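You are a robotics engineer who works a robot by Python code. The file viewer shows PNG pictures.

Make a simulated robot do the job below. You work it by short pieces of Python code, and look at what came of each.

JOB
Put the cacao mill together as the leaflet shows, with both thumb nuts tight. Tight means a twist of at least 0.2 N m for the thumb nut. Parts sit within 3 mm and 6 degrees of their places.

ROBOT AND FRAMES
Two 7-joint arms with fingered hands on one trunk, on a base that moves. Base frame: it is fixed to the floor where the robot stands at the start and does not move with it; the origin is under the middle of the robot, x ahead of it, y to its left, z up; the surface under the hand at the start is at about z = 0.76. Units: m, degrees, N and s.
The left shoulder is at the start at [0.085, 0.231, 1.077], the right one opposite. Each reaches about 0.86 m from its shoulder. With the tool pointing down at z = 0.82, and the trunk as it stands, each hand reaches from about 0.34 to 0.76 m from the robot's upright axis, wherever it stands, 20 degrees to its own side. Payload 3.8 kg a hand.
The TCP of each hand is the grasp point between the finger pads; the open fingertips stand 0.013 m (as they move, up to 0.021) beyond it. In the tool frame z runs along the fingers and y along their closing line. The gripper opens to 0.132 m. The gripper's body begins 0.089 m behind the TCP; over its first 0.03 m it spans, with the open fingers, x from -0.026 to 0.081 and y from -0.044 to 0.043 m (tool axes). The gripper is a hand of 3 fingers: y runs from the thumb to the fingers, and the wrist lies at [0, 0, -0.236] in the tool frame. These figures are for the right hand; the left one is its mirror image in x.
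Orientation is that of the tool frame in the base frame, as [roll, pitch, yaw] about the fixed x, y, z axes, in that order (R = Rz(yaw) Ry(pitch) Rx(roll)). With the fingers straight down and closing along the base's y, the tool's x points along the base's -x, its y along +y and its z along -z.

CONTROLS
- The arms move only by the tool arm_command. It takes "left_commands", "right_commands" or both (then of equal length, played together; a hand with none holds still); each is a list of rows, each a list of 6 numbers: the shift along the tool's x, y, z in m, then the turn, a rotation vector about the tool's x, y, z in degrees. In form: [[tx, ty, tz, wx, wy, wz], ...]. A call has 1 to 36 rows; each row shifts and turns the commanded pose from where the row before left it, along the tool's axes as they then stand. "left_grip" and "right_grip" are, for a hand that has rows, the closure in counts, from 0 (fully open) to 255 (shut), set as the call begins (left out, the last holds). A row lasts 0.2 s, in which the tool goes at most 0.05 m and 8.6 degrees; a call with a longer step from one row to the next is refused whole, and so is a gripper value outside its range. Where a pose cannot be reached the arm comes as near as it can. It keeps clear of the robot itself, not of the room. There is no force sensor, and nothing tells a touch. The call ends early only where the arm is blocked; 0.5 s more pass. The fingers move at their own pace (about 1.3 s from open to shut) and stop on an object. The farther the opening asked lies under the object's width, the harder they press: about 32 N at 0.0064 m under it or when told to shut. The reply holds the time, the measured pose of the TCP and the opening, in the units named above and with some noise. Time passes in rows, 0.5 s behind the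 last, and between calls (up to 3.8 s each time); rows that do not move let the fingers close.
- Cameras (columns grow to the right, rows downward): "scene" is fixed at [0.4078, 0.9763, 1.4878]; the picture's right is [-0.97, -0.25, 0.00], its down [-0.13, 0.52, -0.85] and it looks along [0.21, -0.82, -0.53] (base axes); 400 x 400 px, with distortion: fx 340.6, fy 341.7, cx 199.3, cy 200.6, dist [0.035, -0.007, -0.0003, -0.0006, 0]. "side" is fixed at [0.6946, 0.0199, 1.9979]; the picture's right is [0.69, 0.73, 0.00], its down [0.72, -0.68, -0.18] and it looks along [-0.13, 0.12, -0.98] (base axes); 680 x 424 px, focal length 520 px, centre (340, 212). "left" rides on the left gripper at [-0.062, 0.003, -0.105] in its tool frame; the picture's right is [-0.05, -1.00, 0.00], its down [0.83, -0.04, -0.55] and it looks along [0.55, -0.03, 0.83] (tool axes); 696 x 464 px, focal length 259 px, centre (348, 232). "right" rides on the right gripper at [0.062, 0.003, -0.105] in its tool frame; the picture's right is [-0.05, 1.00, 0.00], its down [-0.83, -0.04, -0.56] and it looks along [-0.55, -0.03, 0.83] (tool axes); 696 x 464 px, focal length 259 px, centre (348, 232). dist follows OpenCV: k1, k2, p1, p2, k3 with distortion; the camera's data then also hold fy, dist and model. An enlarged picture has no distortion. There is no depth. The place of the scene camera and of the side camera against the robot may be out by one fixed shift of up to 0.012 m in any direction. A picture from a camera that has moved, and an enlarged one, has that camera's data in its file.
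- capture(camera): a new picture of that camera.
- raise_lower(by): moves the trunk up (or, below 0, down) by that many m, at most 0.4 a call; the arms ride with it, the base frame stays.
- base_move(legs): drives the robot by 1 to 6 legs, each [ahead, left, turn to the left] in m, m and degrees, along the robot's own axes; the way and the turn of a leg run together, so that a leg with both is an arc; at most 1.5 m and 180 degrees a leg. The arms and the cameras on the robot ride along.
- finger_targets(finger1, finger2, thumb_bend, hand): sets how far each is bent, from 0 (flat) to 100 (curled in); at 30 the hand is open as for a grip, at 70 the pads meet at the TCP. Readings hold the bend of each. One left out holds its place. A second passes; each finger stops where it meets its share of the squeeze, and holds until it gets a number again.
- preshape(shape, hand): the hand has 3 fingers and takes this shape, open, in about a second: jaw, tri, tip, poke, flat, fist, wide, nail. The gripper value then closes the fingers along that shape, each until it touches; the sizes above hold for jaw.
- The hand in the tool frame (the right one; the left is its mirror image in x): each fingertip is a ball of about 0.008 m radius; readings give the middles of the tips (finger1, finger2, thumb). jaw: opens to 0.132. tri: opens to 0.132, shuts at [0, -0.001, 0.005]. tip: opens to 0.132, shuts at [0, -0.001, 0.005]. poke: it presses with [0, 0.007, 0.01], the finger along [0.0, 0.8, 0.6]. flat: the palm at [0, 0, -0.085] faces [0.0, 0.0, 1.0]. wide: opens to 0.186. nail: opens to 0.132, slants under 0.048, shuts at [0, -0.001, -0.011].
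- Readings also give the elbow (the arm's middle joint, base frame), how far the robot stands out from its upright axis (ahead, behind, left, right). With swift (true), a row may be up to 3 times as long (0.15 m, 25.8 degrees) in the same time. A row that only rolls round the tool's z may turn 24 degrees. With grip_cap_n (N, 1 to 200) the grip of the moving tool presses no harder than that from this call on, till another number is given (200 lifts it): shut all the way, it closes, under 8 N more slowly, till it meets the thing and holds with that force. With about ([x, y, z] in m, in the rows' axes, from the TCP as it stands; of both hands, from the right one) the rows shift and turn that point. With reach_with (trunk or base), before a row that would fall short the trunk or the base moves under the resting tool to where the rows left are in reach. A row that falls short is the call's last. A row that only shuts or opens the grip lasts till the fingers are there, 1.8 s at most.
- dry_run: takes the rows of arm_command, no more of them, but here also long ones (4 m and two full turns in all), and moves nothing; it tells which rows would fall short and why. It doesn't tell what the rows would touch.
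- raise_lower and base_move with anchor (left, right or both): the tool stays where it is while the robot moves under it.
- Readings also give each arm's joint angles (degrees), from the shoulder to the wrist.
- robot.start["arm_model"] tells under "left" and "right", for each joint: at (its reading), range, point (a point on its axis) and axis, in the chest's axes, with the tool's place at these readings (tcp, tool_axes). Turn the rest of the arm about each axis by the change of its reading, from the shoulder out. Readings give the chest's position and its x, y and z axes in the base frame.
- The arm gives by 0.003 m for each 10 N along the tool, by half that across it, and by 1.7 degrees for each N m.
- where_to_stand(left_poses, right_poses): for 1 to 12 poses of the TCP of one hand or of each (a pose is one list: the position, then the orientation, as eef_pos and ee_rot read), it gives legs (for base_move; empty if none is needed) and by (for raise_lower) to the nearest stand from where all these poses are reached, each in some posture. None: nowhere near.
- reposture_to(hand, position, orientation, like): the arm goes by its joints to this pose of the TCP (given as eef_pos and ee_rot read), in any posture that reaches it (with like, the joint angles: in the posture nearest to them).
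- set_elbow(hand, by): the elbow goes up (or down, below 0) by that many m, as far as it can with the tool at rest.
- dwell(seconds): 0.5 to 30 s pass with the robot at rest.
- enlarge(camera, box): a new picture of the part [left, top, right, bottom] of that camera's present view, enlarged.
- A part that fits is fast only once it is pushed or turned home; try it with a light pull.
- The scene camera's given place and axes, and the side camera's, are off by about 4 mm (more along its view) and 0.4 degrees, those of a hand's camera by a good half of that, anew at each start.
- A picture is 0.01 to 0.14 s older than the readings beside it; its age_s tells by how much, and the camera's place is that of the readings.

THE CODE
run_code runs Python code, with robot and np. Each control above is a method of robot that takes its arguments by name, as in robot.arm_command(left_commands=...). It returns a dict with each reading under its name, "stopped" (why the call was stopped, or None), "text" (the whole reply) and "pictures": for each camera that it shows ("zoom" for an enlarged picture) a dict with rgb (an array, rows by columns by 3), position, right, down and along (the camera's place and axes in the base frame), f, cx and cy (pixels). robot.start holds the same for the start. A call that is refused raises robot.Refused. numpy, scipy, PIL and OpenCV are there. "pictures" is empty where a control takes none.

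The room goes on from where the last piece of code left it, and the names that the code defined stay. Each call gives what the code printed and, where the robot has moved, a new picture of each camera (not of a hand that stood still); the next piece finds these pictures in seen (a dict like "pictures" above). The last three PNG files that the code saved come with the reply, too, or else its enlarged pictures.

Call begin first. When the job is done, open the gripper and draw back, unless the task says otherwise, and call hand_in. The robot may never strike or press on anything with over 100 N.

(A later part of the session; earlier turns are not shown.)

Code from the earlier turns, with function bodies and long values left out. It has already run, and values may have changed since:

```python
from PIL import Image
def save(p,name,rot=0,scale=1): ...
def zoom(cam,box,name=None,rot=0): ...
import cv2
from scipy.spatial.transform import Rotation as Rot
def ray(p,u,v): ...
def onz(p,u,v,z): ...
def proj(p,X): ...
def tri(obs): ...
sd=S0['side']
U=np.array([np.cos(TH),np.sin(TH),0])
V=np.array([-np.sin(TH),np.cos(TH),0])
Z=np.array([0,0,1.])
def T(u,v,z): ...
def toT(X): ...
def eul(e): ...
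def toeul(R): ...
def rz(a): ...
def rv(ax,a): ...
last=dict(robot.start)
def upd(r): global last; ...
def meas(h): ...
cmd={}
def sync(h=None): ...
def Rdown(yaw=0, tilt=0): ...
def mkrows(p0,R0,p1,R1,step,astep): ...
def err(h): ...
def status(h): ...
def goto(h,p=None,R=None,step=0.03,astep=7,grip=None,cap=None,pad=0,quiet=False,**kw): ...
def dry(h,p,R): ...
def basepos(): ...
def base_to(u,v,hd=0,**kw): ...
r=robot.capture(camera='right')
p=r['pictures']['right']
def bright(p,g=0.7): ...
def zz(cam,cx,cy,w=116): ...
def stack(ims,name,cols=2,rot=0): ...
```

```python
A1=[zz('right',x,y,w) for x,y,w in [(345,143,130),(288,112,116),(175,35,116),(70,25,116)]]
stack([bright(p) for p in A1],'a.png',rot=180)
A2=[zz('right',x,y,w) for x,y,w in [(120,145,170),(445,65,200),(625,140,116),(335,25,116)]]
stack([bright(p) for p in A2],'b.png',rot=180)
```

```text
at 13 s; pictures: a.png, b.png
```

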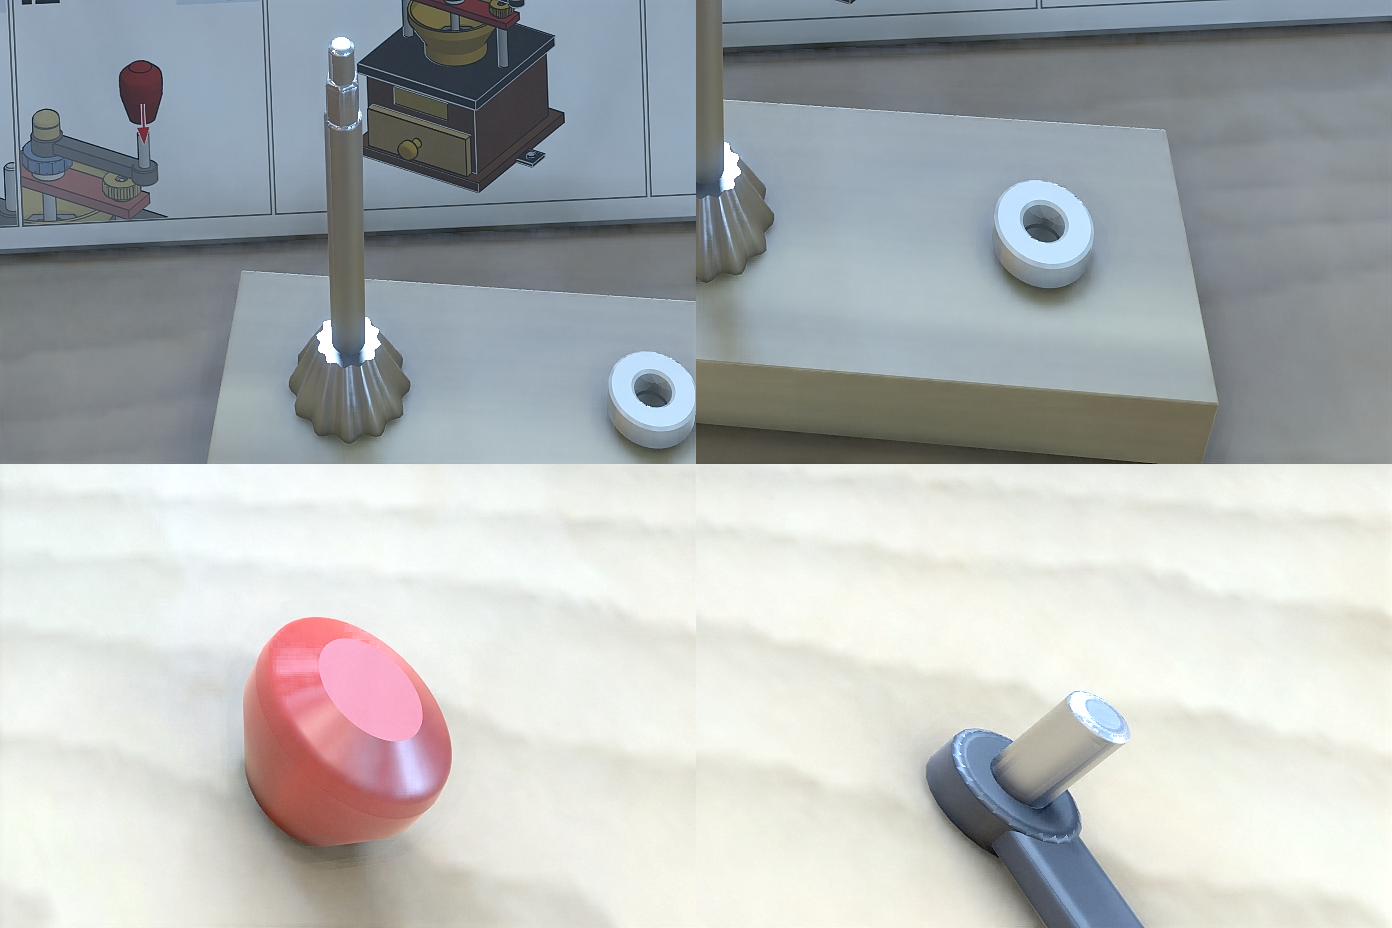

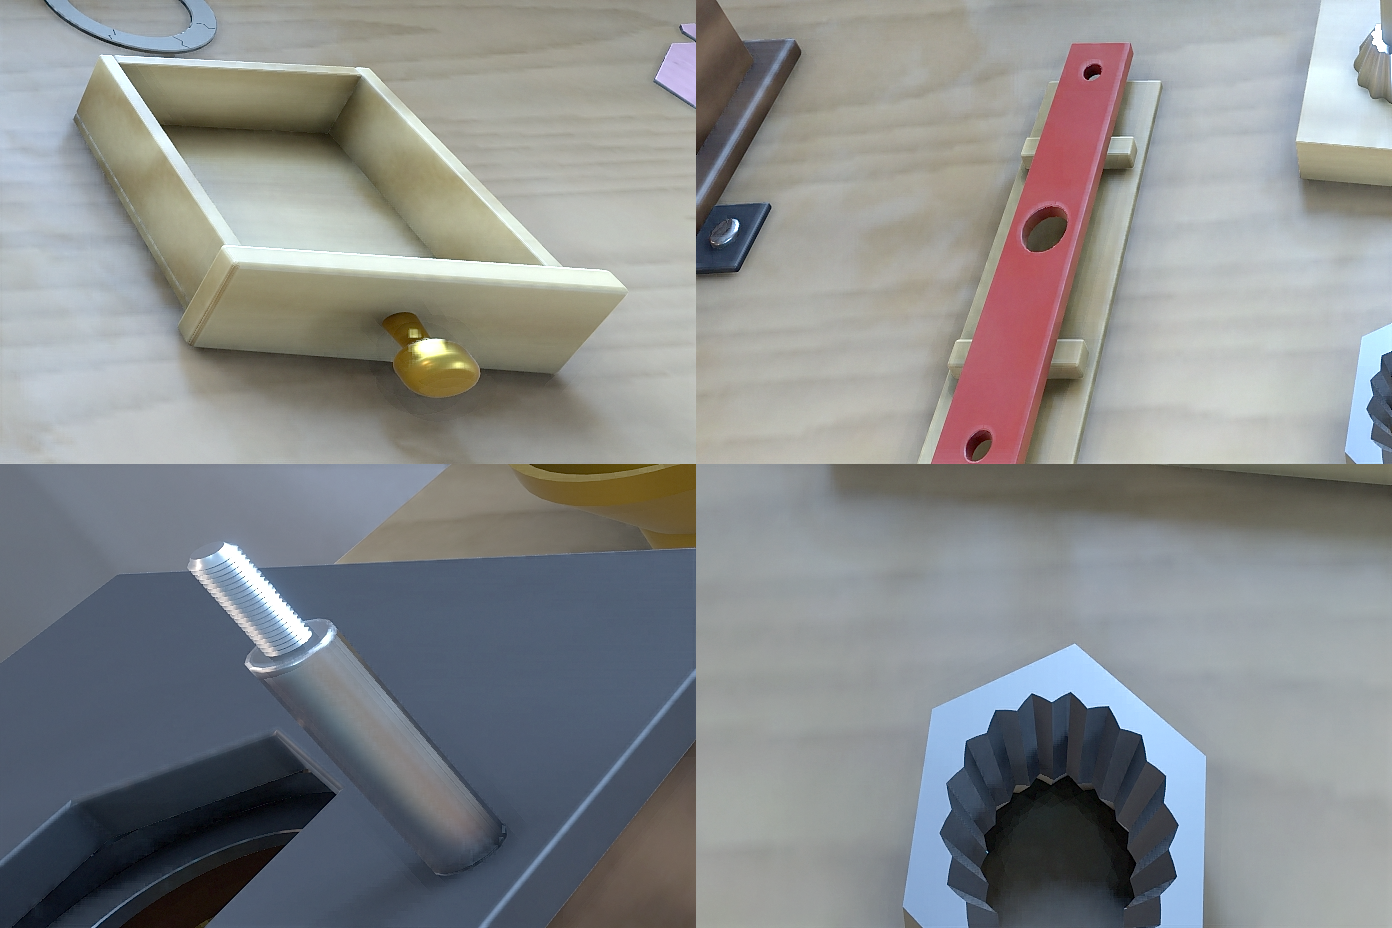

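```python
ims=[]
for sh in ['jaw','tri','tip','nail']:
    r=upd(robot.preshape(shape=sh,hand='right'))
    print(sh,r['right_width'],r['right_bend'],r['right_fingertips'])
    for g in [128,200,230,255]:
        r=upd(robot.arm_command(right_commands=[[0]*6],right_grip=g))
        print('  ',g,r['t'],r['right_width'],r['right_bend'],r['right_fingertips'])
        if g==200: ims.append(bright(robot.capture(camera='right')['pictures']['right']))
stack(ims,'a.png',rot=180)
r=upd(robot.preshape(shape='jaw',hand='right'))
```

```text
jaw 0.132 [30.0, 30.0, 30.0] [[0.0125, 0.0744, 0.0045], [-0.0121, 0.0739, 0.0052], [-0.0002, -0.075, 0.0039]]
   128 15.6 0.0652 [50.0, 50.0, 50.0] [[0.0119, 0.0401, 0.0055], [-0.0129, 0.04, 0.005], [0.0004, -0.042, 0.0038]]
   200 17.0 0.028 [62.0, 62.0, 62.0] [[0.0128, 0.0229, 0.0049], [-0.0123, 0.0217, 0.0049], [0.0003, -0.0226, 0.0044]]
   230 18.1 0.0135 [67.0, 67.0, 66.0] [[0.0117, 0.0148, 0.0056], [-0.0119, 0.0141, 0.0051], [0.0004, -0.0138, 0.0025]]
   255 19.2 0.0 [72.0, 72.0, 70.0] [[0.0123, 0.0031, 0.0037], [-0.0115, 0.0039, 0.0047], [-0.0002, -0.0036, 0.003]]
tri 0.1221 [34.0, 33.0, 33.0] [[0.0122, 0.0664, 0.0076], [-0.0125, 0.07, 0.0058], [-0.0001, -0.0692, 0.0068]]
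   128 22.3 0.0658 [50.0, 50.0, 50.0] [[0.0116, 0.0402, 0.0049], [-0.0117, 0.0405, 0.005], [0.0001, -0.0424, 0.0041]]
   200 23.8 0.0276 [62.0, 62.0, 62.0] [[0.0119, 0.0219, 0.005], [-0.0113, 0.0212, 0.0054], [-0.0004, -0.0228, 0.0041]]
   230 25.0 0.0128 [66.0, 67.0, 66.0] [[0.0123, 0.0137, 0.0049], [-0.0124, 0.0137, 0.0042], [-0.0001, -0.0151, 0.0037]]
   255 26.1 0.0 [72.0, 72.0, 72.0] [[0.0124, 0.0023, 0.0043], [-0.0121, 0.0026, 0.0049], [-0.0004, -0.0043, 0.0024]]
tip 0.1317 [32.0, 34.0, 32.0] [[0.0117, 0.07, 0.0066], [-0.0121, 0.0659, 0.0077], [0.0002, -0.0703, 0.0068]]
   128 29.0 0.0651 [51.0, 50.0, 50.0] [[0.0128, 0.0398, 0.0056], [-0.0122, 0.0398, 0.0058], [-0.0001, -0.0421, 0.0043]]
   200 30.3 0.0262 [64.0, 64.0, 63.0] [[0.012, 0.0187, 0.0044], [-0.0126, 0.0196, 0.0042], [-0.0001, -0.0183, 0.0016]]
   230 31.4 0.0118 [67.0, 67.0, 67.0] [[0.012, 0.013, 0.0053], [-0.0118, 0.0126, 0.0055], [0.0008, -0.0141, 0.0043]]
   255 32.5 0.0 [72.0, 72.0, 70.0] [[0.0124, 0.0029, 0.0039], [-0.0127, 0.0025, 0.0034], [-0.0002, -0.0006, 0.0014]]
nail 0.12 [35.0, 35.0, 34.0] [[0.0124, 0.0655, 0.0078], [-0.0114, 0.0661, 0.0079], [0.0003, -0.0699, 0.007]]
   128 35.4 0.0663 [52.0, 52.0, 45.0] [[0.0119, 0.0385, 0.0009], [-0.0118, 0.0397, 0.0008], [-0.0012, -0.041, 0.0011]]
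   200 36.7 0.0295 [68.0, 67.0, 49.0] [[0.0125, 0.0215, -0.0117], [-0.0117, 0.0213, -0.0112], [0.0005, -0.0253, -0.0119]]
   230 38.0 0.013 [72.0, 72.0, 56.0] [[0.012, 0.0134, -0.0111], [-0.0119, 0.0144, -0.0105], [0.0003, -0.0159, -0.0119]]
   255 39.1 0.0 [77.0, 77.0, 89.0] [[0.012, 0.0033, -0.0121], [-0.0116, 0.003, -0.0117], [-0.0002, -0.004, -0.0143]]
at 40 s; pictures: scene, right, side, a.png
```

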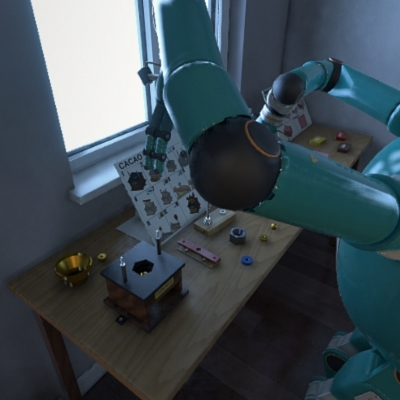

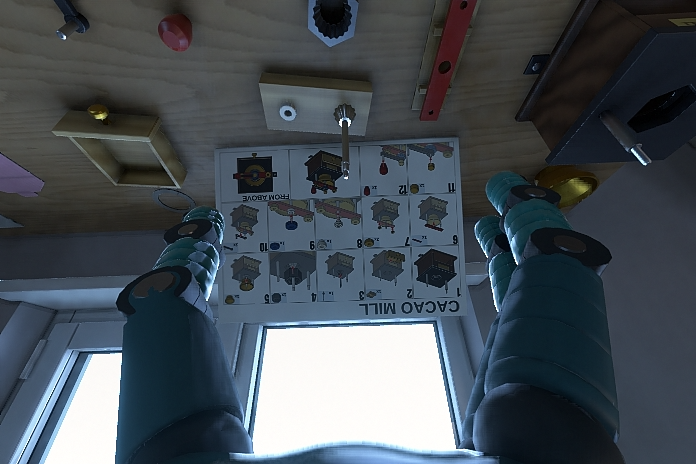

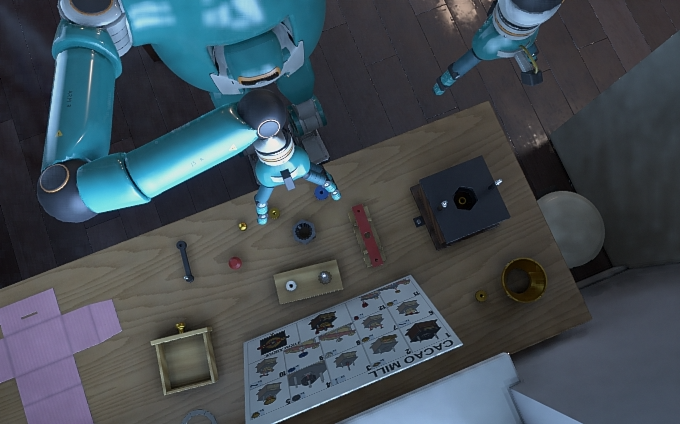

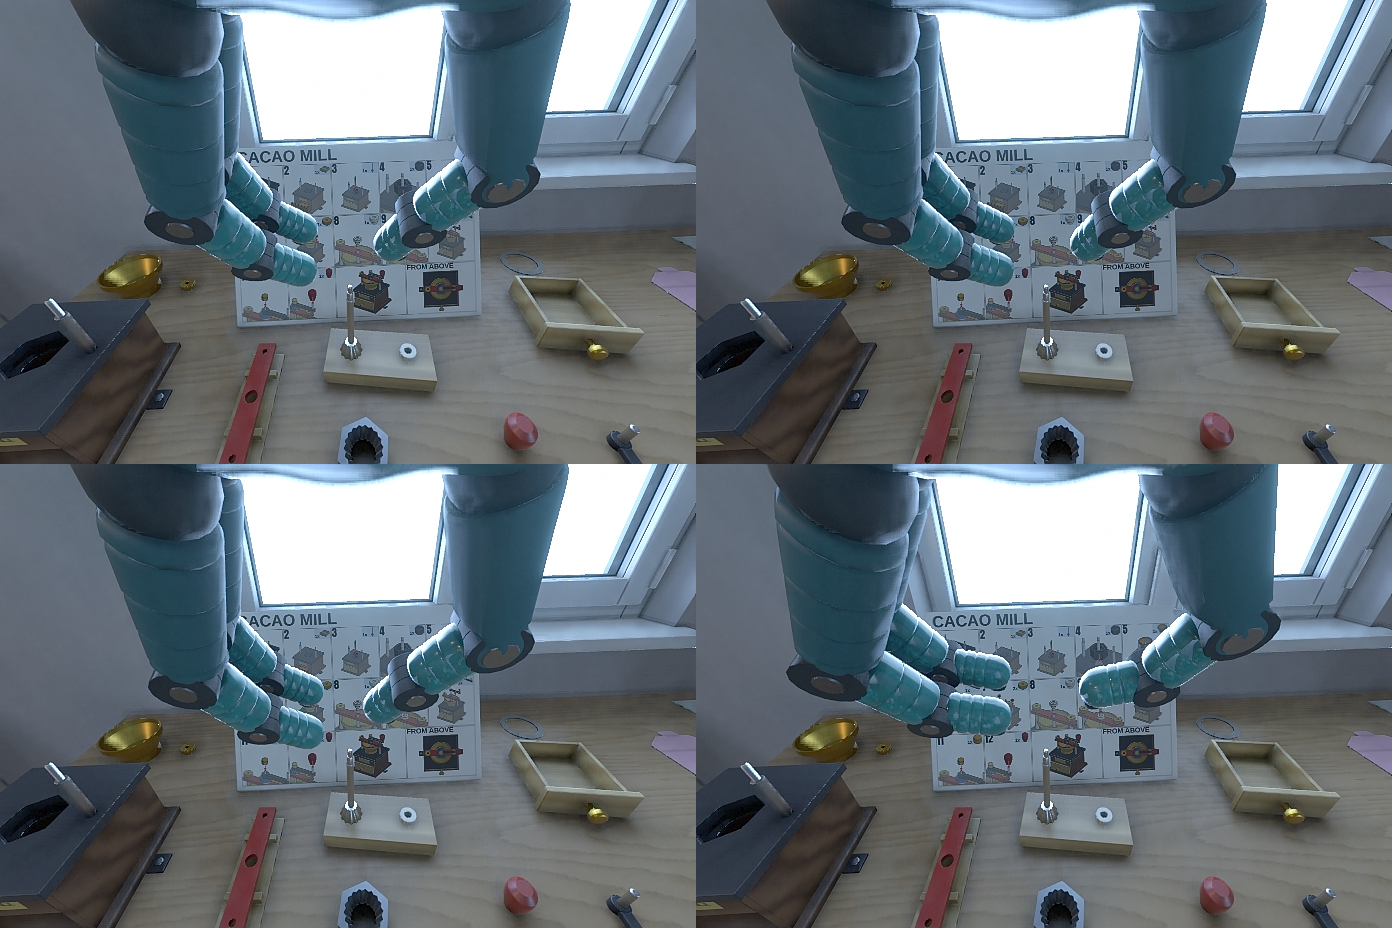

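```python
CAL=[]
def snap(h):
    r=upd(robot.capture(camera=h)); p=r['pictures'][h]; p=dict(p); p['tcp']=meas(h); p['hand']=h; return p
poses=[(0.45,0.20,1.03,0,0),(0.45,0.10,1.02,35,10),(0.50,0.05,1.02,70,5),(0.42,0.15,1.10,10,25),(0.45,0.32,1.03,-35,10),(0.52,0.36,1.04,-70,5),(0.40,0.25,1.0,-10,15),(0.55,0.2,1.03,0,-10)]
for u,v,z,yw,tl in poses:
    t=dry('right',T(u,v,z),Rdown(yw,tl))
    if not t.startswith('every'): print('skip',(u,v,z,yw,tl),t[:200]); continue
    goto('right',T(u,v,z),Rdown(yw,tl),step=0.04,astep=8,pad=3)
    CAL.append(snap('right'))
stack([bright(p) for p in CAL[:4]],'a.png',rot=180)
stack([bright(p) for p in CAL[4:]],'b.png',rot=180)
p=CAL[0];P,R=p['tcp'];print(R.T@(p['position']-P),R.T@p['right'],R.T@p['down'],R.T@p['along'],p['f'],p['cx'],p['cy'])
```

```text
right T=[0.4493 0.2004 1.0321] err_mm=[-0.7  0.4  2.1] werr=[ 0.  -0.2  0. ] w=0.1315 j=[102.1, 51.3, -64.9, 102.3, 99.4, -98.0, -16.0]
right T=[0.4497 0.0998 1.0214] err_mm=[-0.3 -0.2  1.4] werr=[-0.  -0.3  0.3] w=0.1315 j=[91.2, 72.6, -58.8, 116.2, 95.5, -88.1, -60.3]
right T=[0.4997 0.0517 1.0209] err_mm=[-0.3  1.7  0.9] werr=[-0.  -0.1  0.1] w=0.1315 j=[91.2, 69.7, -59.8, 97.2, 98.4, -94.2, -111.3]
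right T=[0.4189 0.1518 1.1004] err_mm=[-1.1  1.8  0.4] werr=[ 0.1 -0.2  0. ] w=0.1315 j=[102.8, 70.0, -55.7, 130.1, 90.0, -92.4, -15.7]
right T=[0.4514 0.3199 1.0304] err_mm=[ 1.4 -0.1  0.4] werr=[ 0.1 -0.2 -0.1] w=0.1315 j=[110.0, 30.0, -69.2, 91.9, 90.3, -100.2, 29.8]
right T=[0.5194 0.361  1.0403] err_mm=[-0.6  1.   0.3] werr=[ 0.1 -0.1 -0.1] w=0.1315 j=[113.6, 16.8, -68.8, 56.8, 91.5, -101.8, 44.0]
right T=[0.4004 0.2496 1.    ] err_mm=[ 0.4 -0.4  0. ] werr=[-0.1 -0.1  0.2] w=0.1315 j=[104.0, 44.6, -69.8, 120.3, 84.6, -95.5, 17.2]
right T=[0.5488 0.2004 1.0297] err_mm=[-1.2  0.4 -0.3] werr=[ 0.   0.  -0.2] w=0.1315 j=[105.1, 36.0, -67.2, 59.4, 99.1, -106.2, -42.3]
[ 0.0633  0.0037 -0.1042] [-0.0498  0.9988 -0.0008] [-0.8321 -0.0419 -0.5531] [-0.5525 -0.0269  0.833 ] 258.7 348.0 232.0
at 55 s; pictures: scene, right, side, a.png, b.png
```

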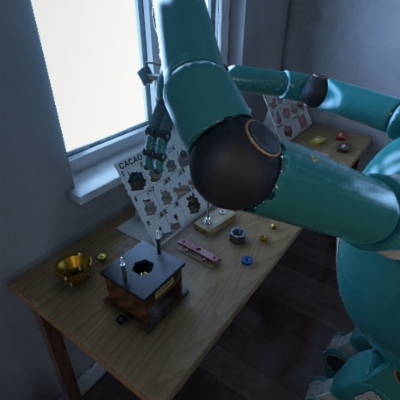

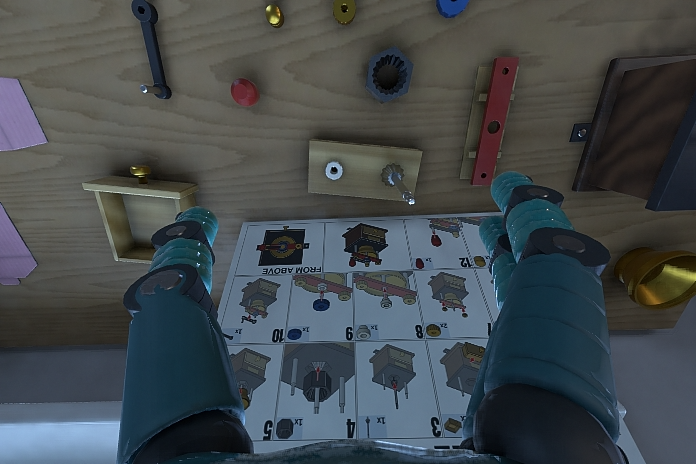

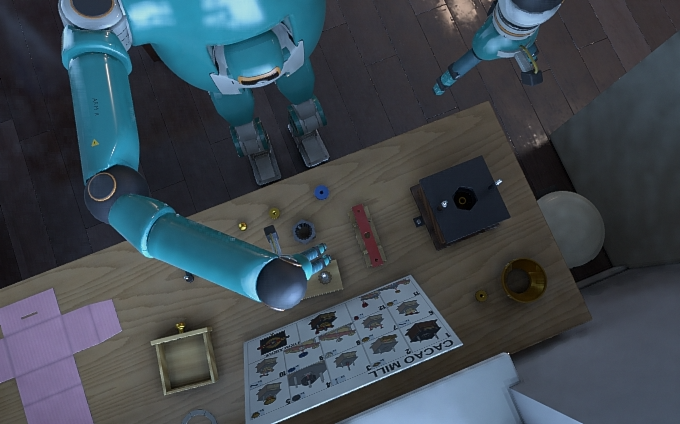

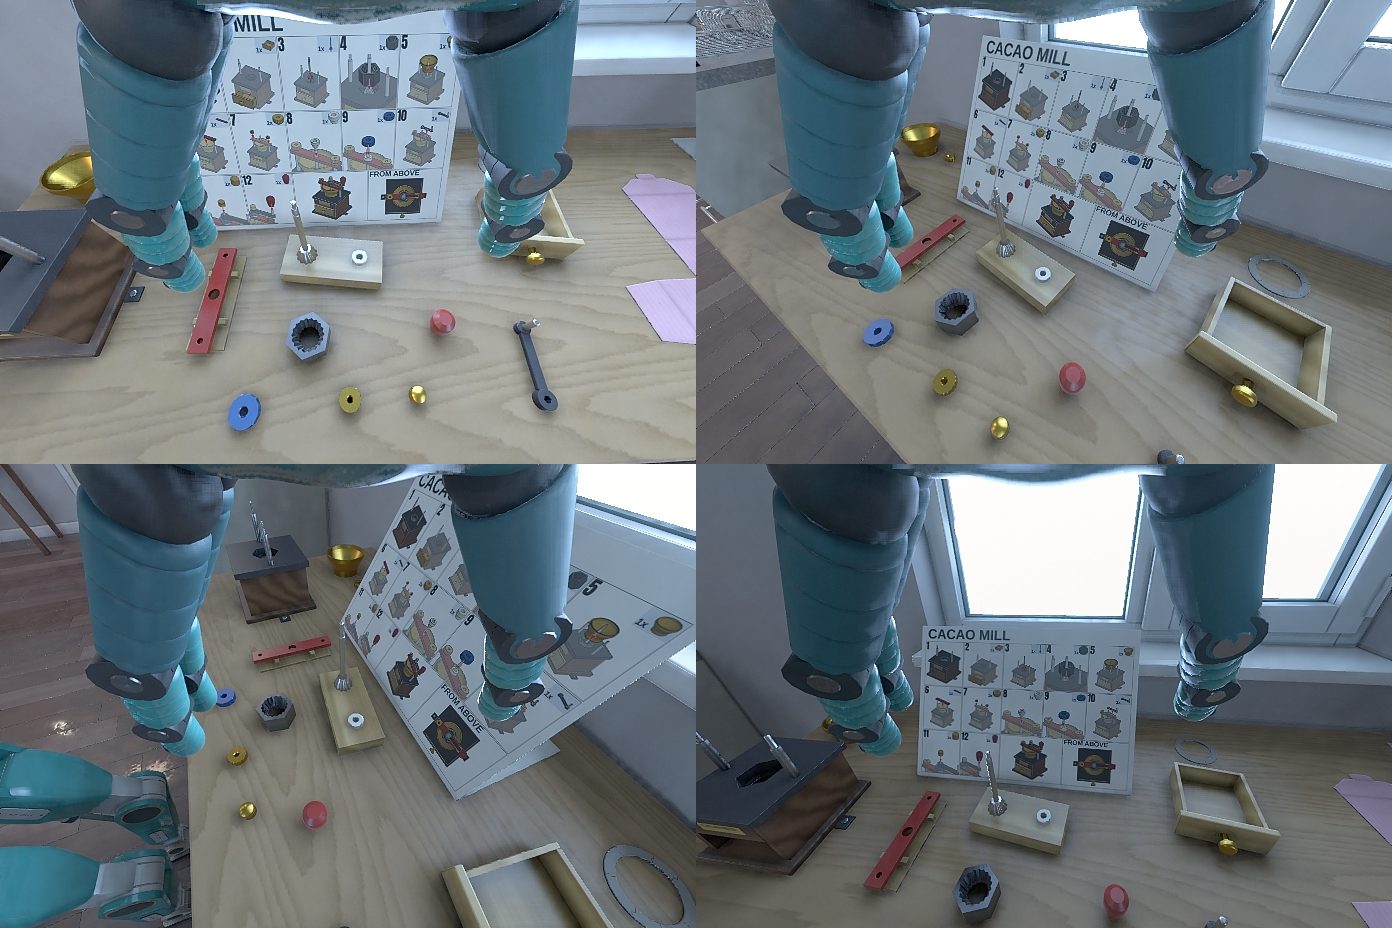

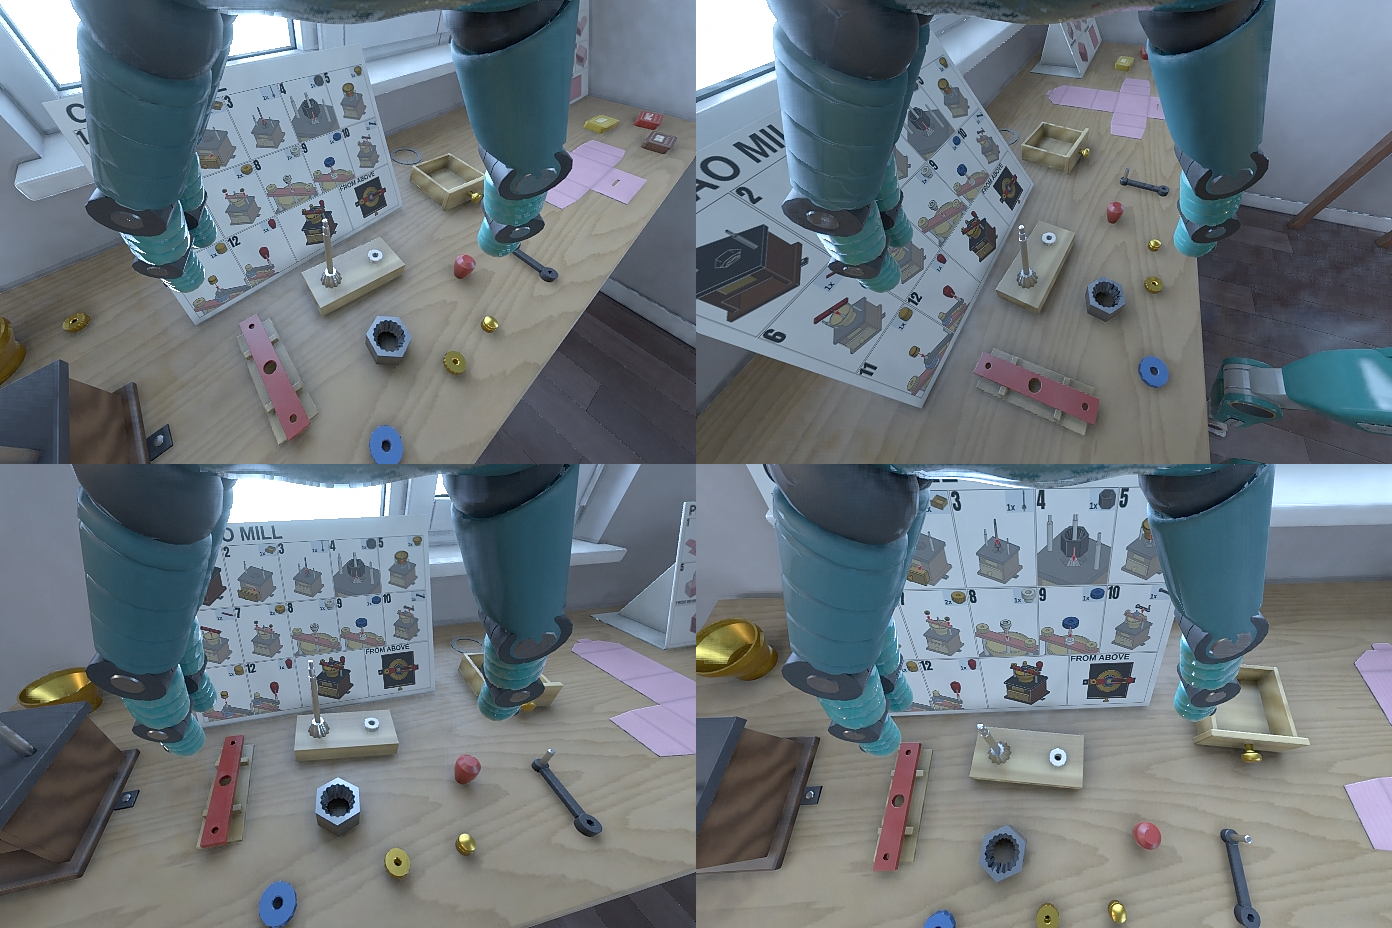

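```python
for p in CAL:
    P,R=p['tcp'];print(R.T@(p['position']-P),R.T@p['right'],R.T@p['along'])
def camR(p): 
    M=np.stack([p['right'],p['down'],p['along']],1); u,s,vt=np.linalg.svd(M); return u@vt
def handmask(p):
    a=p['rgb'].astype(int)
    m=np.zeros(a.shape[:2],np.uint8)
    for poly in ([(110,464),(118,280),(145,225),(178,200),(222,205),(222,320),(262,440),(262,464)],[(452,464),(478,300),(474,215),(490,165),(535,168),(570,195),(615,240),(628,464)],[(110,464),(110,432),(630,432),(630,464)]):
        q=np.array(poly,np.int32)
        if p.get('hand')=='left': q[:,0]=696-q[:,0]; 
        cv2.fillPoly(m,[q],1)
    return (1-cv2.dilate(m,np.ones((21,21) if p.get('hand')=='left' else (7,7),np.uint8))).astype(np.uint8)
sift=cv2.SIFT_create(contrastThreshold=0.02)
def feats(p):
    g=cv2.cvtColor(bright(p),cv2.COLOR_RGB2GRAY)
    return sift.detectAndCompute(g,handmask(p)*255)
F=[feats(p) for p in CAL]
bf=cv2.BFMatcher();PTS=[]
for i in range(len(CAL)):
    for j in range(i+1,len(CAL)):
        for m,n in bf.knnMatch(F[i][1],F[j][1],k=2):
            if m.distance<0.75*n.distance:
                a=F[i][0][m.queryIdx].pt;b=F[j][0][m.trainIdx].pt
                X,e=tri([(CAL[i],*a),(CAL[j],*b)])
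                if max(e)<0.003: PTS.append(toT(X))
PTS=np.array(PTS);print(len(PTS))
L=PTS[(PTS[:,0]>0.63)&(PTS[:,0]<0.8)&(PTS[:,2]>0.78)&(PTS[:,2]<1.05)&(PTS[:,1]>0.03)&(PTS[:,1]<0.45)]
for it in range(5):
    c=np.linalg.lstsq(np.c_[L[:,1],L[:,2],np.ones(len(L))],L[:,0],rcond=None)[0]
    e=L[:,0]-np.c_[L[:,1],L[:,2],np.ones(len(L))]@c; L=L[abs(e)<2*e.std()]
print(c,len(L),e.std(),L.min(0),L.max(0)); LEAF=c
```

```text
[ 0.0633  0.0037 -0.1042] [-0.0498  0.9988 -0.0008] [-0.5525 -0.0269  0.833 ]
[ 0.0619  0.0062 -0.1036] [-0.0538  0.9986 -0.0007] [-0.5563 -0.0293  0.8304]
[ 0.0624  0.004  -0.1027] [-0.0527  0.9986  0.0003] [-0.5556 -0.0295  0.8309]
[ 0.0623  0.0049 -0.1048] [-0.0533  0.9985  0.0049] [-0.554  -0.0337  0.8318]
[ 0.0635  0.0033 -0.1041] [-0.0509  0.9987  0.0015] [-0.5538 -0.0294  0.832 ]
[ 0.062   0.0033 -0.1043] [-0.0528  0.9986  0.0047] [-0.5556 -0.0334  0.8308]
[ 0.0643  0.0044 -0.1045] [-0.0525  0.9985  0.0032] [-0.5544 -0.0318  0.8317]
[ 0.0616  0.0022 -0.1046] [-0.0502  0.9988  0.0015] [-0.5546 -0.029   0.8316]
2169
[0.0102 0.5787 0.1986] 1495 0.0034108532189061746 [0.6449 0.0387 0.7801] [0.7871 0.4385 1.0076]
at 55 s; pictures: none, as the robot has not moved
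```

```python
for p,(u,v,z,yw,tl) in zip(CAL,poses):
    P,R=T(u,v,z),Rdown(yw,tl);print(R.T@(p['position']-P),R.T@p['right'],R.T@p['along'])
from scipy.optimize import least_squares
def warp(p,O,ex,ey,W,H,res):
    xs,ys=np.meshgrid(np.arange(W),np.arange(H))
    X=O+xs[...,None]*res*ex+ys[...,None]*res*ey
    q=proj(p,X).astype(np.float32)
    dep=(X-p['position'])@p['along']
    g=cv2.cvtColor(p['rgb'],cv2.COLOR_RGB2GRAY).astype(np.float32)
    im=cv2.remap(g,q[...,0],q[...,1],cv2.INTER_CUBIC)
    m=cv2.remap(handmask(p),q[...,0],q[...,1],cv2.INTER_NEAREST)*(dep>0.02)
    return im,m.astype(np.uint8)
def tracks(pics,O,ex,ey,W,H,res,half=14,sr=10,thr=0.85,nmax=150):
    Ws=[warp(p,O,ex,ey,W,H,res) for p in pics]
    Ms=[cv2.erode(m,np.ones((2*(half+sr)+1,)*2,np.uint8),borderValue=0) for _,m in Ws]
    Is=[cv2.GaussianBlur(i,(0,0),1.2) for i,_ in Ws]
    out=[];used=np.zeros((H,W),np.uint8)
    for k in np.argsort([-m.sum() for m in Ms]):
        cs=cv2.goodFeaturesToTrack(Is[k],nmax,0.02,16,mask=(Ms[k]*(1-used)).astype(np.uint8),blockSize=11)
        if cs is None: continue
        for x,y in cs[:,0].astype(int):
            t=Is[k][y-half:y+half+1,x-half:x+half+1];ob=[]
            for j in range(len(pics)):
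                if not Ms[j][y,x]: continue
                s=cv2.matchTemplate(Is[j][y-half-sr:y+half+sr+1,x-half-sr:x+half+sr+1],t,cv2.TM_CCOEFF_NORMED)
                a,b=np.unravel_index(s.argmax(),s.shape)
                if s.max()<thr or a in(0,2*sr) or b in(0,2*sr): continue
                g=np.array([s[a,b+1]-s[a,b-1],s[a+1,b]-s[a-1,b]])/2
                hxy=(s[a+1,b+1]+s[a-1,b-1]-s[a+1,b-1]-s[a-1,b+1])/4
                Hs=np.array([[s[a,b+1]+s[a,b-1]-2*s[a,b],hxy],[hxy,s[a+1,b]+s[a-1,b]-2*s[a,b]]])
                if np.linalg.det(Hs)<=1e-6: continue
                d=-np.linalg.solve(Hs,g) if j!=k else np.zeros(2)
                if abs(d).max()>1: continue
                X=O+(x+b-sr+d[0])*res*ex+(y+a-sr+d[1])*res*ey
                ob.append((j,*proj(pics[j],X)))
            if len(ob)>=3: out.append((O+x*res*ex+y*res*ey,ob)); cv2.circle(used,(int(x),int(y)),14,1,-1)
    return out
def leafpt(v,z): return T(LEAF@[v,z,1],v,z)
O=leafpt(0.45,1.02);ex=leafpt(0.03,1.02)-O;ex/=np.linalg.norm(ex);ey=leafpt(0.45,0.77)-O;ey/=np.linalg.norm(ey)
LF=(O,ex,ey,530,370,0.0008)
TR1=tracks(CAL,*LF)
TB=(T(0.32,0.5,0.76),-V,U,900,400,0.0008)
TR2=tracks(CAL,*TB,half=20,thr=0.8)
print(len(TR1),len(TR2),np.mean([len(o) for _,o in TR1]))
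```

```text
[ 0.0644  0.0041 -0.1061] [-0.0498  0.9988 -0.001 ] [-0.5554 -0.0269  0.8311]
[ 0.0623  0.0061 -0.1048] [-0.0486  0.9989  0.0017] [-0.5593 -0.0285  0.8284]
[ 0.0608  0.0049 -0.1035] [-0.051   0.9987  0.0018] [-0.5557 -0.0298  0.8309]
[ 0.0632  0.0067 -0.1053] [-0.0534  0.9985  0.0029] [-0.5569 -0.0322  0.8299]
[ 0.0624  0.0038 -0.1042] [-0.0526  0.9986 -0.0018] [-0.5553 -0.0277  0.8311]
[ 0.0629  0.003  -0.1048] [-0.0546  0.9985  0.0032] [-0.5541 -0.033   0.8319]
[ 0.064   0.004  -0.1042] [-0.0492  0.9987  0.004 ] [-0.556  -0.0307  0.8307]
[ 0.0628  0.0027 -0.1041] [-0.0536  0.9986  0.0009] [-0.5545 -0.0304  0.8316]
code13:19: RuntimeWarning: overflow encountered in scalar negative
  for k in np.argsort([-m.sum() for m in Ms]):
270 31 5.785185185185185
at 55 s; pictures: none, as the robot has not moved
```

```python
from scipy.sparse import lil_matrix
def BA(pics,TR,sp=0.002,sr=0.3,px=0.2,fixX=None):
    n=len(pics);m=len(TR)
    ci=np.array([o[0] for _,ob in TR for o in ob]);uv=np.array([o[1:] for _,ob in TR for o in ob]);pi=np.array([k for k,(_,ob) in enumerate(TR) for o in ob])
    R0=np.array([camR(p) for p in pics]);C0=np.array([p['position'] for p in pics]);X0=np.array([x for x,_ in TR])
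    f=np.array([p['f'] for p in pics]);cc=np.array([[p['cx'],p['cy']] for p in pics])
    def res(x):
        c=x[:6*n].reshape(n,6);X=X0+x[6*n:].reshape(m,3)
        R=R0@Rot.from_rotvec(c[:,3:]).as_matrix();C=C0+c[:,:3]
        Y=np.einsum('nij,ni->nj',R[ci],X[pi]-C[ci])
        r=(Y[:,:2]/Y[:,2:]*f[ci,None]+cc[ci]-uv)/px
        return np.r_[r.ravel(),(c[:,:3]/sp).ravel(),(c[:,3:]/np.radians(sr)).ravel()]
    x=np.zeros(6*n+3*m);N=len(ci)
    for it in range(12):
        r=res(x);J=np.zeros((len(r),len(x)))
        for k in range(6*n):
            d=np.zeros(len(x));d[k]=1e-6;J[:,k]=(res(x+d)-r)/1e-6
        for a in range(3):
            d=np.zeros(len(x));d[6*n+a::3]=1e-6;dr=(res(x+d)-r)/1e-6
            J[np.arange(2*N),6*n+3*np.repeat(pi,2)+a]=dr[:2*N]
        w=np.ones(len(r));w[:2*N]=1/(1+(r[:2*N]/2)**2) if it>1 else 1
        x-=np.linalg.solve(J.T@(J*w[:,None])+1e-3*np.eye(len(x)),J.T@(w*r))
    r=res(x);c=x[:6*n].reshape(n,6)
    print('median px',np.median(abs(r[:2*N]))*px)
    return C0+c[:,:3],R0@Rot.from_rotvec(c[:,3:]).as_matrix(),X0+x[6*n:].reshape(m,3)
Cs,Rs,Xs=BA(CAL,TR1+TR2)
def handeye(Cs,Rs,Ps,Qs):
    # find similarity (world) + mount so that true cam = W(P,Q)*mount
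    n=len(Cs);t0=np.mean([Q.T@(C-P) for C,P,Q in zip(Cs,Ps,Qs)],0);M0=Qs[0].T@Rs[0];c0=np.mean(Cs,0)
    def res(x):
        W=Rot.from_rotvec(x[:3]).as_matrix();M=M0@Rot.from_rotvec(x[10:13]).as_matrix();o=[]
        for C,R,P,Q in zip(Cs,Rs,Ps,Qs):
            o+=list((c0+(1+x[6])*W@(C-c0)+x[3:6]-(P+Q@(t0+x[7:10])))*1e3/0.6)+list(Rot.from_matrix((W@R).T@Q@M).as_rotvec(degrees=True)/0.1)
        return np.array(o)
    s=least_squares(res,np.zeros(13),x_scale=1e-3);r=s.fun.reshape(n,6)*[.6,.6,.6,.1,.1,.1]
    cov=np.linalg.inv(s.jac.T@s.jac)
    return t0+s.x[7:10],M0@Rot.from_rotvec(s.x[10:13]).as_matrix(),s.x,r,np.sqrt(np.diag(cov))
for nm,Ps,Qs in [('pic',[p['position'] for p in CAL],[camR(p) for p in CAL]),('read',[p['tcp'][0] for p in CAL],[p['tcp'][1] for p in CAL]),('cmd',[T(*q[:3]) for q in poses],[Rdown(*q[3:]) for q in poses])]:
    t,M,x,r,sg=handeye(Cs,Rs,Ps,Qs);print(nm,t,Rot.from_matrix(M).as_rotvec(degrees=True),'\n',x[:7],'\n rms',r.std(0),'sig',sg[7:10])
print(np.median(Xs[len(TR1):,2]))
```

```text
median px 0.0314271174969889
pic [-0.0008 -0.0014 -0.0042] [0.1246 0.1196 0.0572] 
 [ 0.002   0.0007  0.0009 -0.003   0.0006  0.0022  0.0143] 
 rms [0.6636 0.5053 0.5062 0.0904 0.0627 0.0398] sig [0.0007 0.0009 0.0017]
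read [ 0.0646  0.0011 -0.1071] [-26.0087 -27.1273  89.5686] 
 [-0.0003 -0.001   0.009  -0.0022 -0.0017  0.0027  0.0102] 
 rms [0.4673 0.5046 0.3875 0.078  0.0546 0.0675] sig [0.0008 0.0007 0.0018]
cmd [ 0.0655  0.001  -0.1079] [-26.0202 -27.048   89.5118] 
 [ 0.001   0.0014  0.01   -0.0027 -0.0022  0.0029  0.0159] 
 rms [0.7207 0.6789 0.6562 0.1284 0.1075 0.1278] sig [0.0008 0.0007 0.0018]
0.7726088183588563
at 55 s; pictures: none, as the robot has not moved
```

```python
print(np.sort(Xs[len(TR1):,2]))
goto('right',T(0.42,0.25,1.12),Rdown(70,35),step=0.04,astep=8,pad=2)
p=snap('right');save(bright(p),'a.png',180)
```

```text
[0.7632 0.7632 0.7638 0.764  0.7648 0.765  0.7651 0.7658 0.7659 0.7661 0.7663 0.7665 0.7673 0.7675 0.7683 0.7726 0.7729 0.7746 0.7748 0.7748 0.7751 0.776
 0.7762 0.7789 0.7803 0.7838 0.7849 0.787  0.7873 0.7883 0.7955]
right T=[0.42   0.2499 1.1205] err_mm=[ 0.  -0.1  0.5] werr=[ 0.  -0.3  0. ] w=0.1315 j=[91.2, 63.1, -43.3, 120.0, 100.2, -75.8, -80.2]
at 58 s; pictures: scene, right, side, a.png
```

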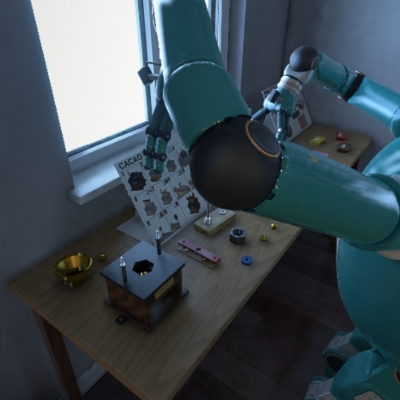

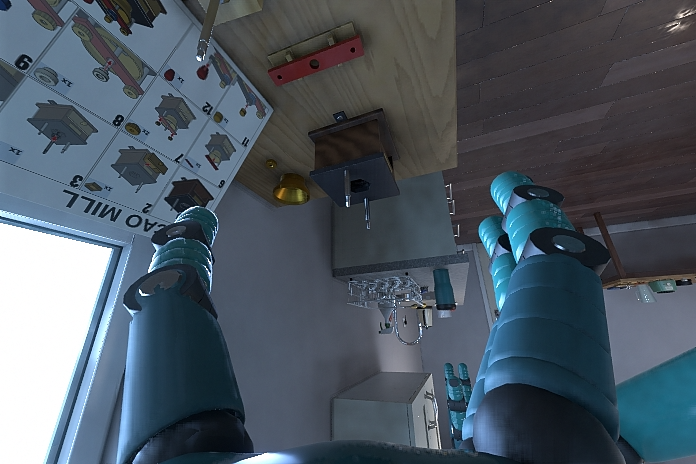

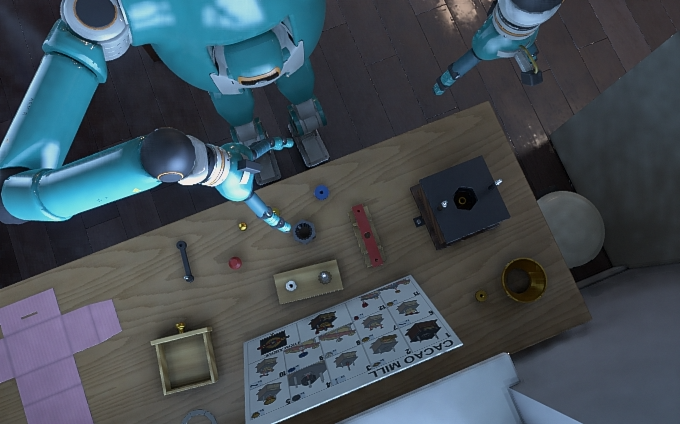

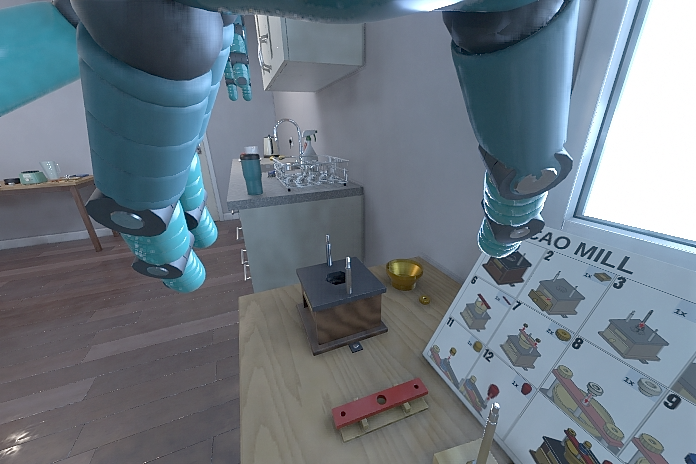

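```python
print(toT(onz(sd,550,145,0.0)),toT(onz(sd,680,20,0.9)))
goto('right',T(0.38,0.02,1.08),Rdown(0,10),step=0.04,astep=8)
print(status('left'))
print(dry('left',T(0.42,0.52,1.12),Rdown(-40,70)))
```

```text
[0.3743 1.2847 0.    ] [0.3388 1.2364 0.9   ]
right T=[0.3781 0.0202 1.0818] err_mm=[-1.9  0.2  1.8] werr=[ 0.  -0.1  0.1] w=0.1315 j=[89.6, 90.4, -47.8, 128.1, 105.0, -95.6, -28.2]
left T=[0.3987 0.6087 1.2347] err_mm=[ 1.3  0.9 -0.4] werr=[0. 0. 0.] w=0.132 j=[129.2, 86.3, -76.5, 95.8, -59.7, 115.2, -45.5]
every row is in reach
left fingertips at the last pose, as now bent (base frame): [[0.649, 0.362, 1.129], [0.645, 0.369, 1.106], [0.516, 0.295, 1.118]]
at 60 s; pictures: scene, right, side
```

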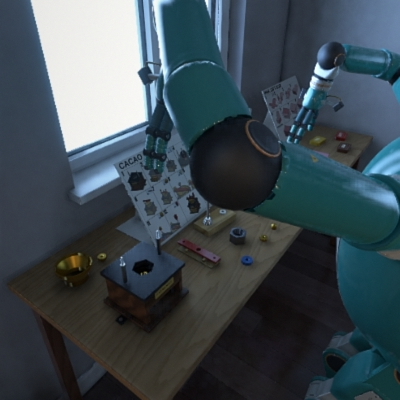

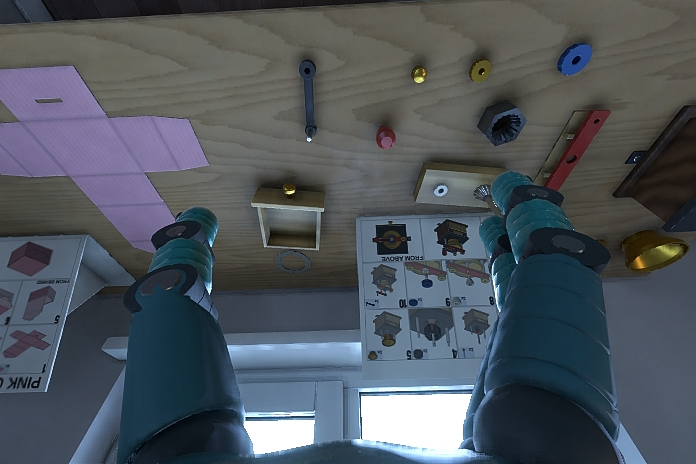

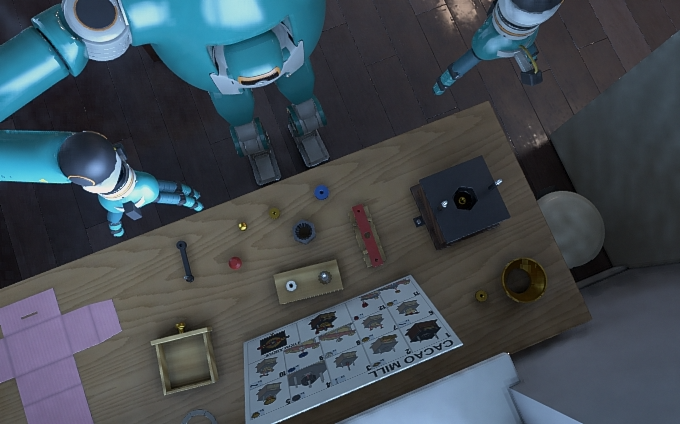

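```python
CAL.append(snap('right'))
CALL=[]
for u,v,z,yw,tl in [(0.47,0.52,1.12,-45,65),(0.52,0.40,1.08,-30,60),(0.52,0.30,1.06,-5,70),(0.52,0.22,1.10,15,50),(0.55,0.45,1.10,-65,55),(0.50,0.35,1.12,-40,40),(0.52,0.36,1.04,-45,80)]:
    t=dry('left',T(u,v,z),Rdown(yw,tl))
    if not t.startswith('every'): print('skip',(u,v,z,yw,tl),t[:200]); continue
    goto('left',T(u,v,z),Rdown(yw,tl),step=0.04,astep=8,pad=3)
    CALL.append(snap('left'))
stack([bright(p) for p in CALL[:4]],'a.png')
stack([bright(p) for p in CALL[4:]],'b.png')
```

```text
left T=[0.4695 0.5207 1.1192] err_mm=[-0.5  0.7 -0.8] werr=[ 0.   0.1 -0.3] w=0.132 j=[99.9, 112.1, -86.7, 131.8, -58.1, 15.0, -110.3]
left T=[0.5223 0.4028 1.0789] err_mm=[ 2.3  2.8 -1.1] werr=[ 0.1 -0.2 -0. ] w=0.132 j=[96.6, 80.2, -76.2, 134.2, -139.0, 47.6, -17.5]
left T=[0.521  0.3    1.0598] err_mm=[ 1.  -0.  -0.2] werr=[ 0.1  0.3 -0. ] w=0.132 j=[98.4, 40.7, -80.0, 127.4, -161.5, 99.5, 11.0]
left T=[0.5219 0.22   1.0997] err_mm=[ 1.9  0.  -0.3] werr=[0.2 0.1 0.1] w=0.132 j=[119.1, 21.1, -76.5, 93.2, -121.9, 104.7, 17.5]
left T=[0.5525 0.4519 1.0993] err_mm=[ 2.5  1.9 -0.7] werr=[-0.2 -0.1  0.3] w=0.132 j=[87.8, 82.8, -65.1, 102.0, -50.9, 42.8, -127.3]
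left T=[0.5029 0.3522 1.1202] err_mm=[2.9 2.2 0.2] werr=[-0.3 -0.2  0.1] w=0.132 j=[116.9, 70.6, -80.9, 119.0, -92.8, 55.1, -48.1]
left T=[0.5218 0.3606 1.0399] err_mm=[ 1.8  0.6 -0.1] werr=[-0.  -0.1  0.1] w=0.132 j=[51.9, 66.2, -44.5, 128.2, -164.3, 26.9, -31.9]
at 75 s; pictures: scene, left, side, a.png, b.png
```

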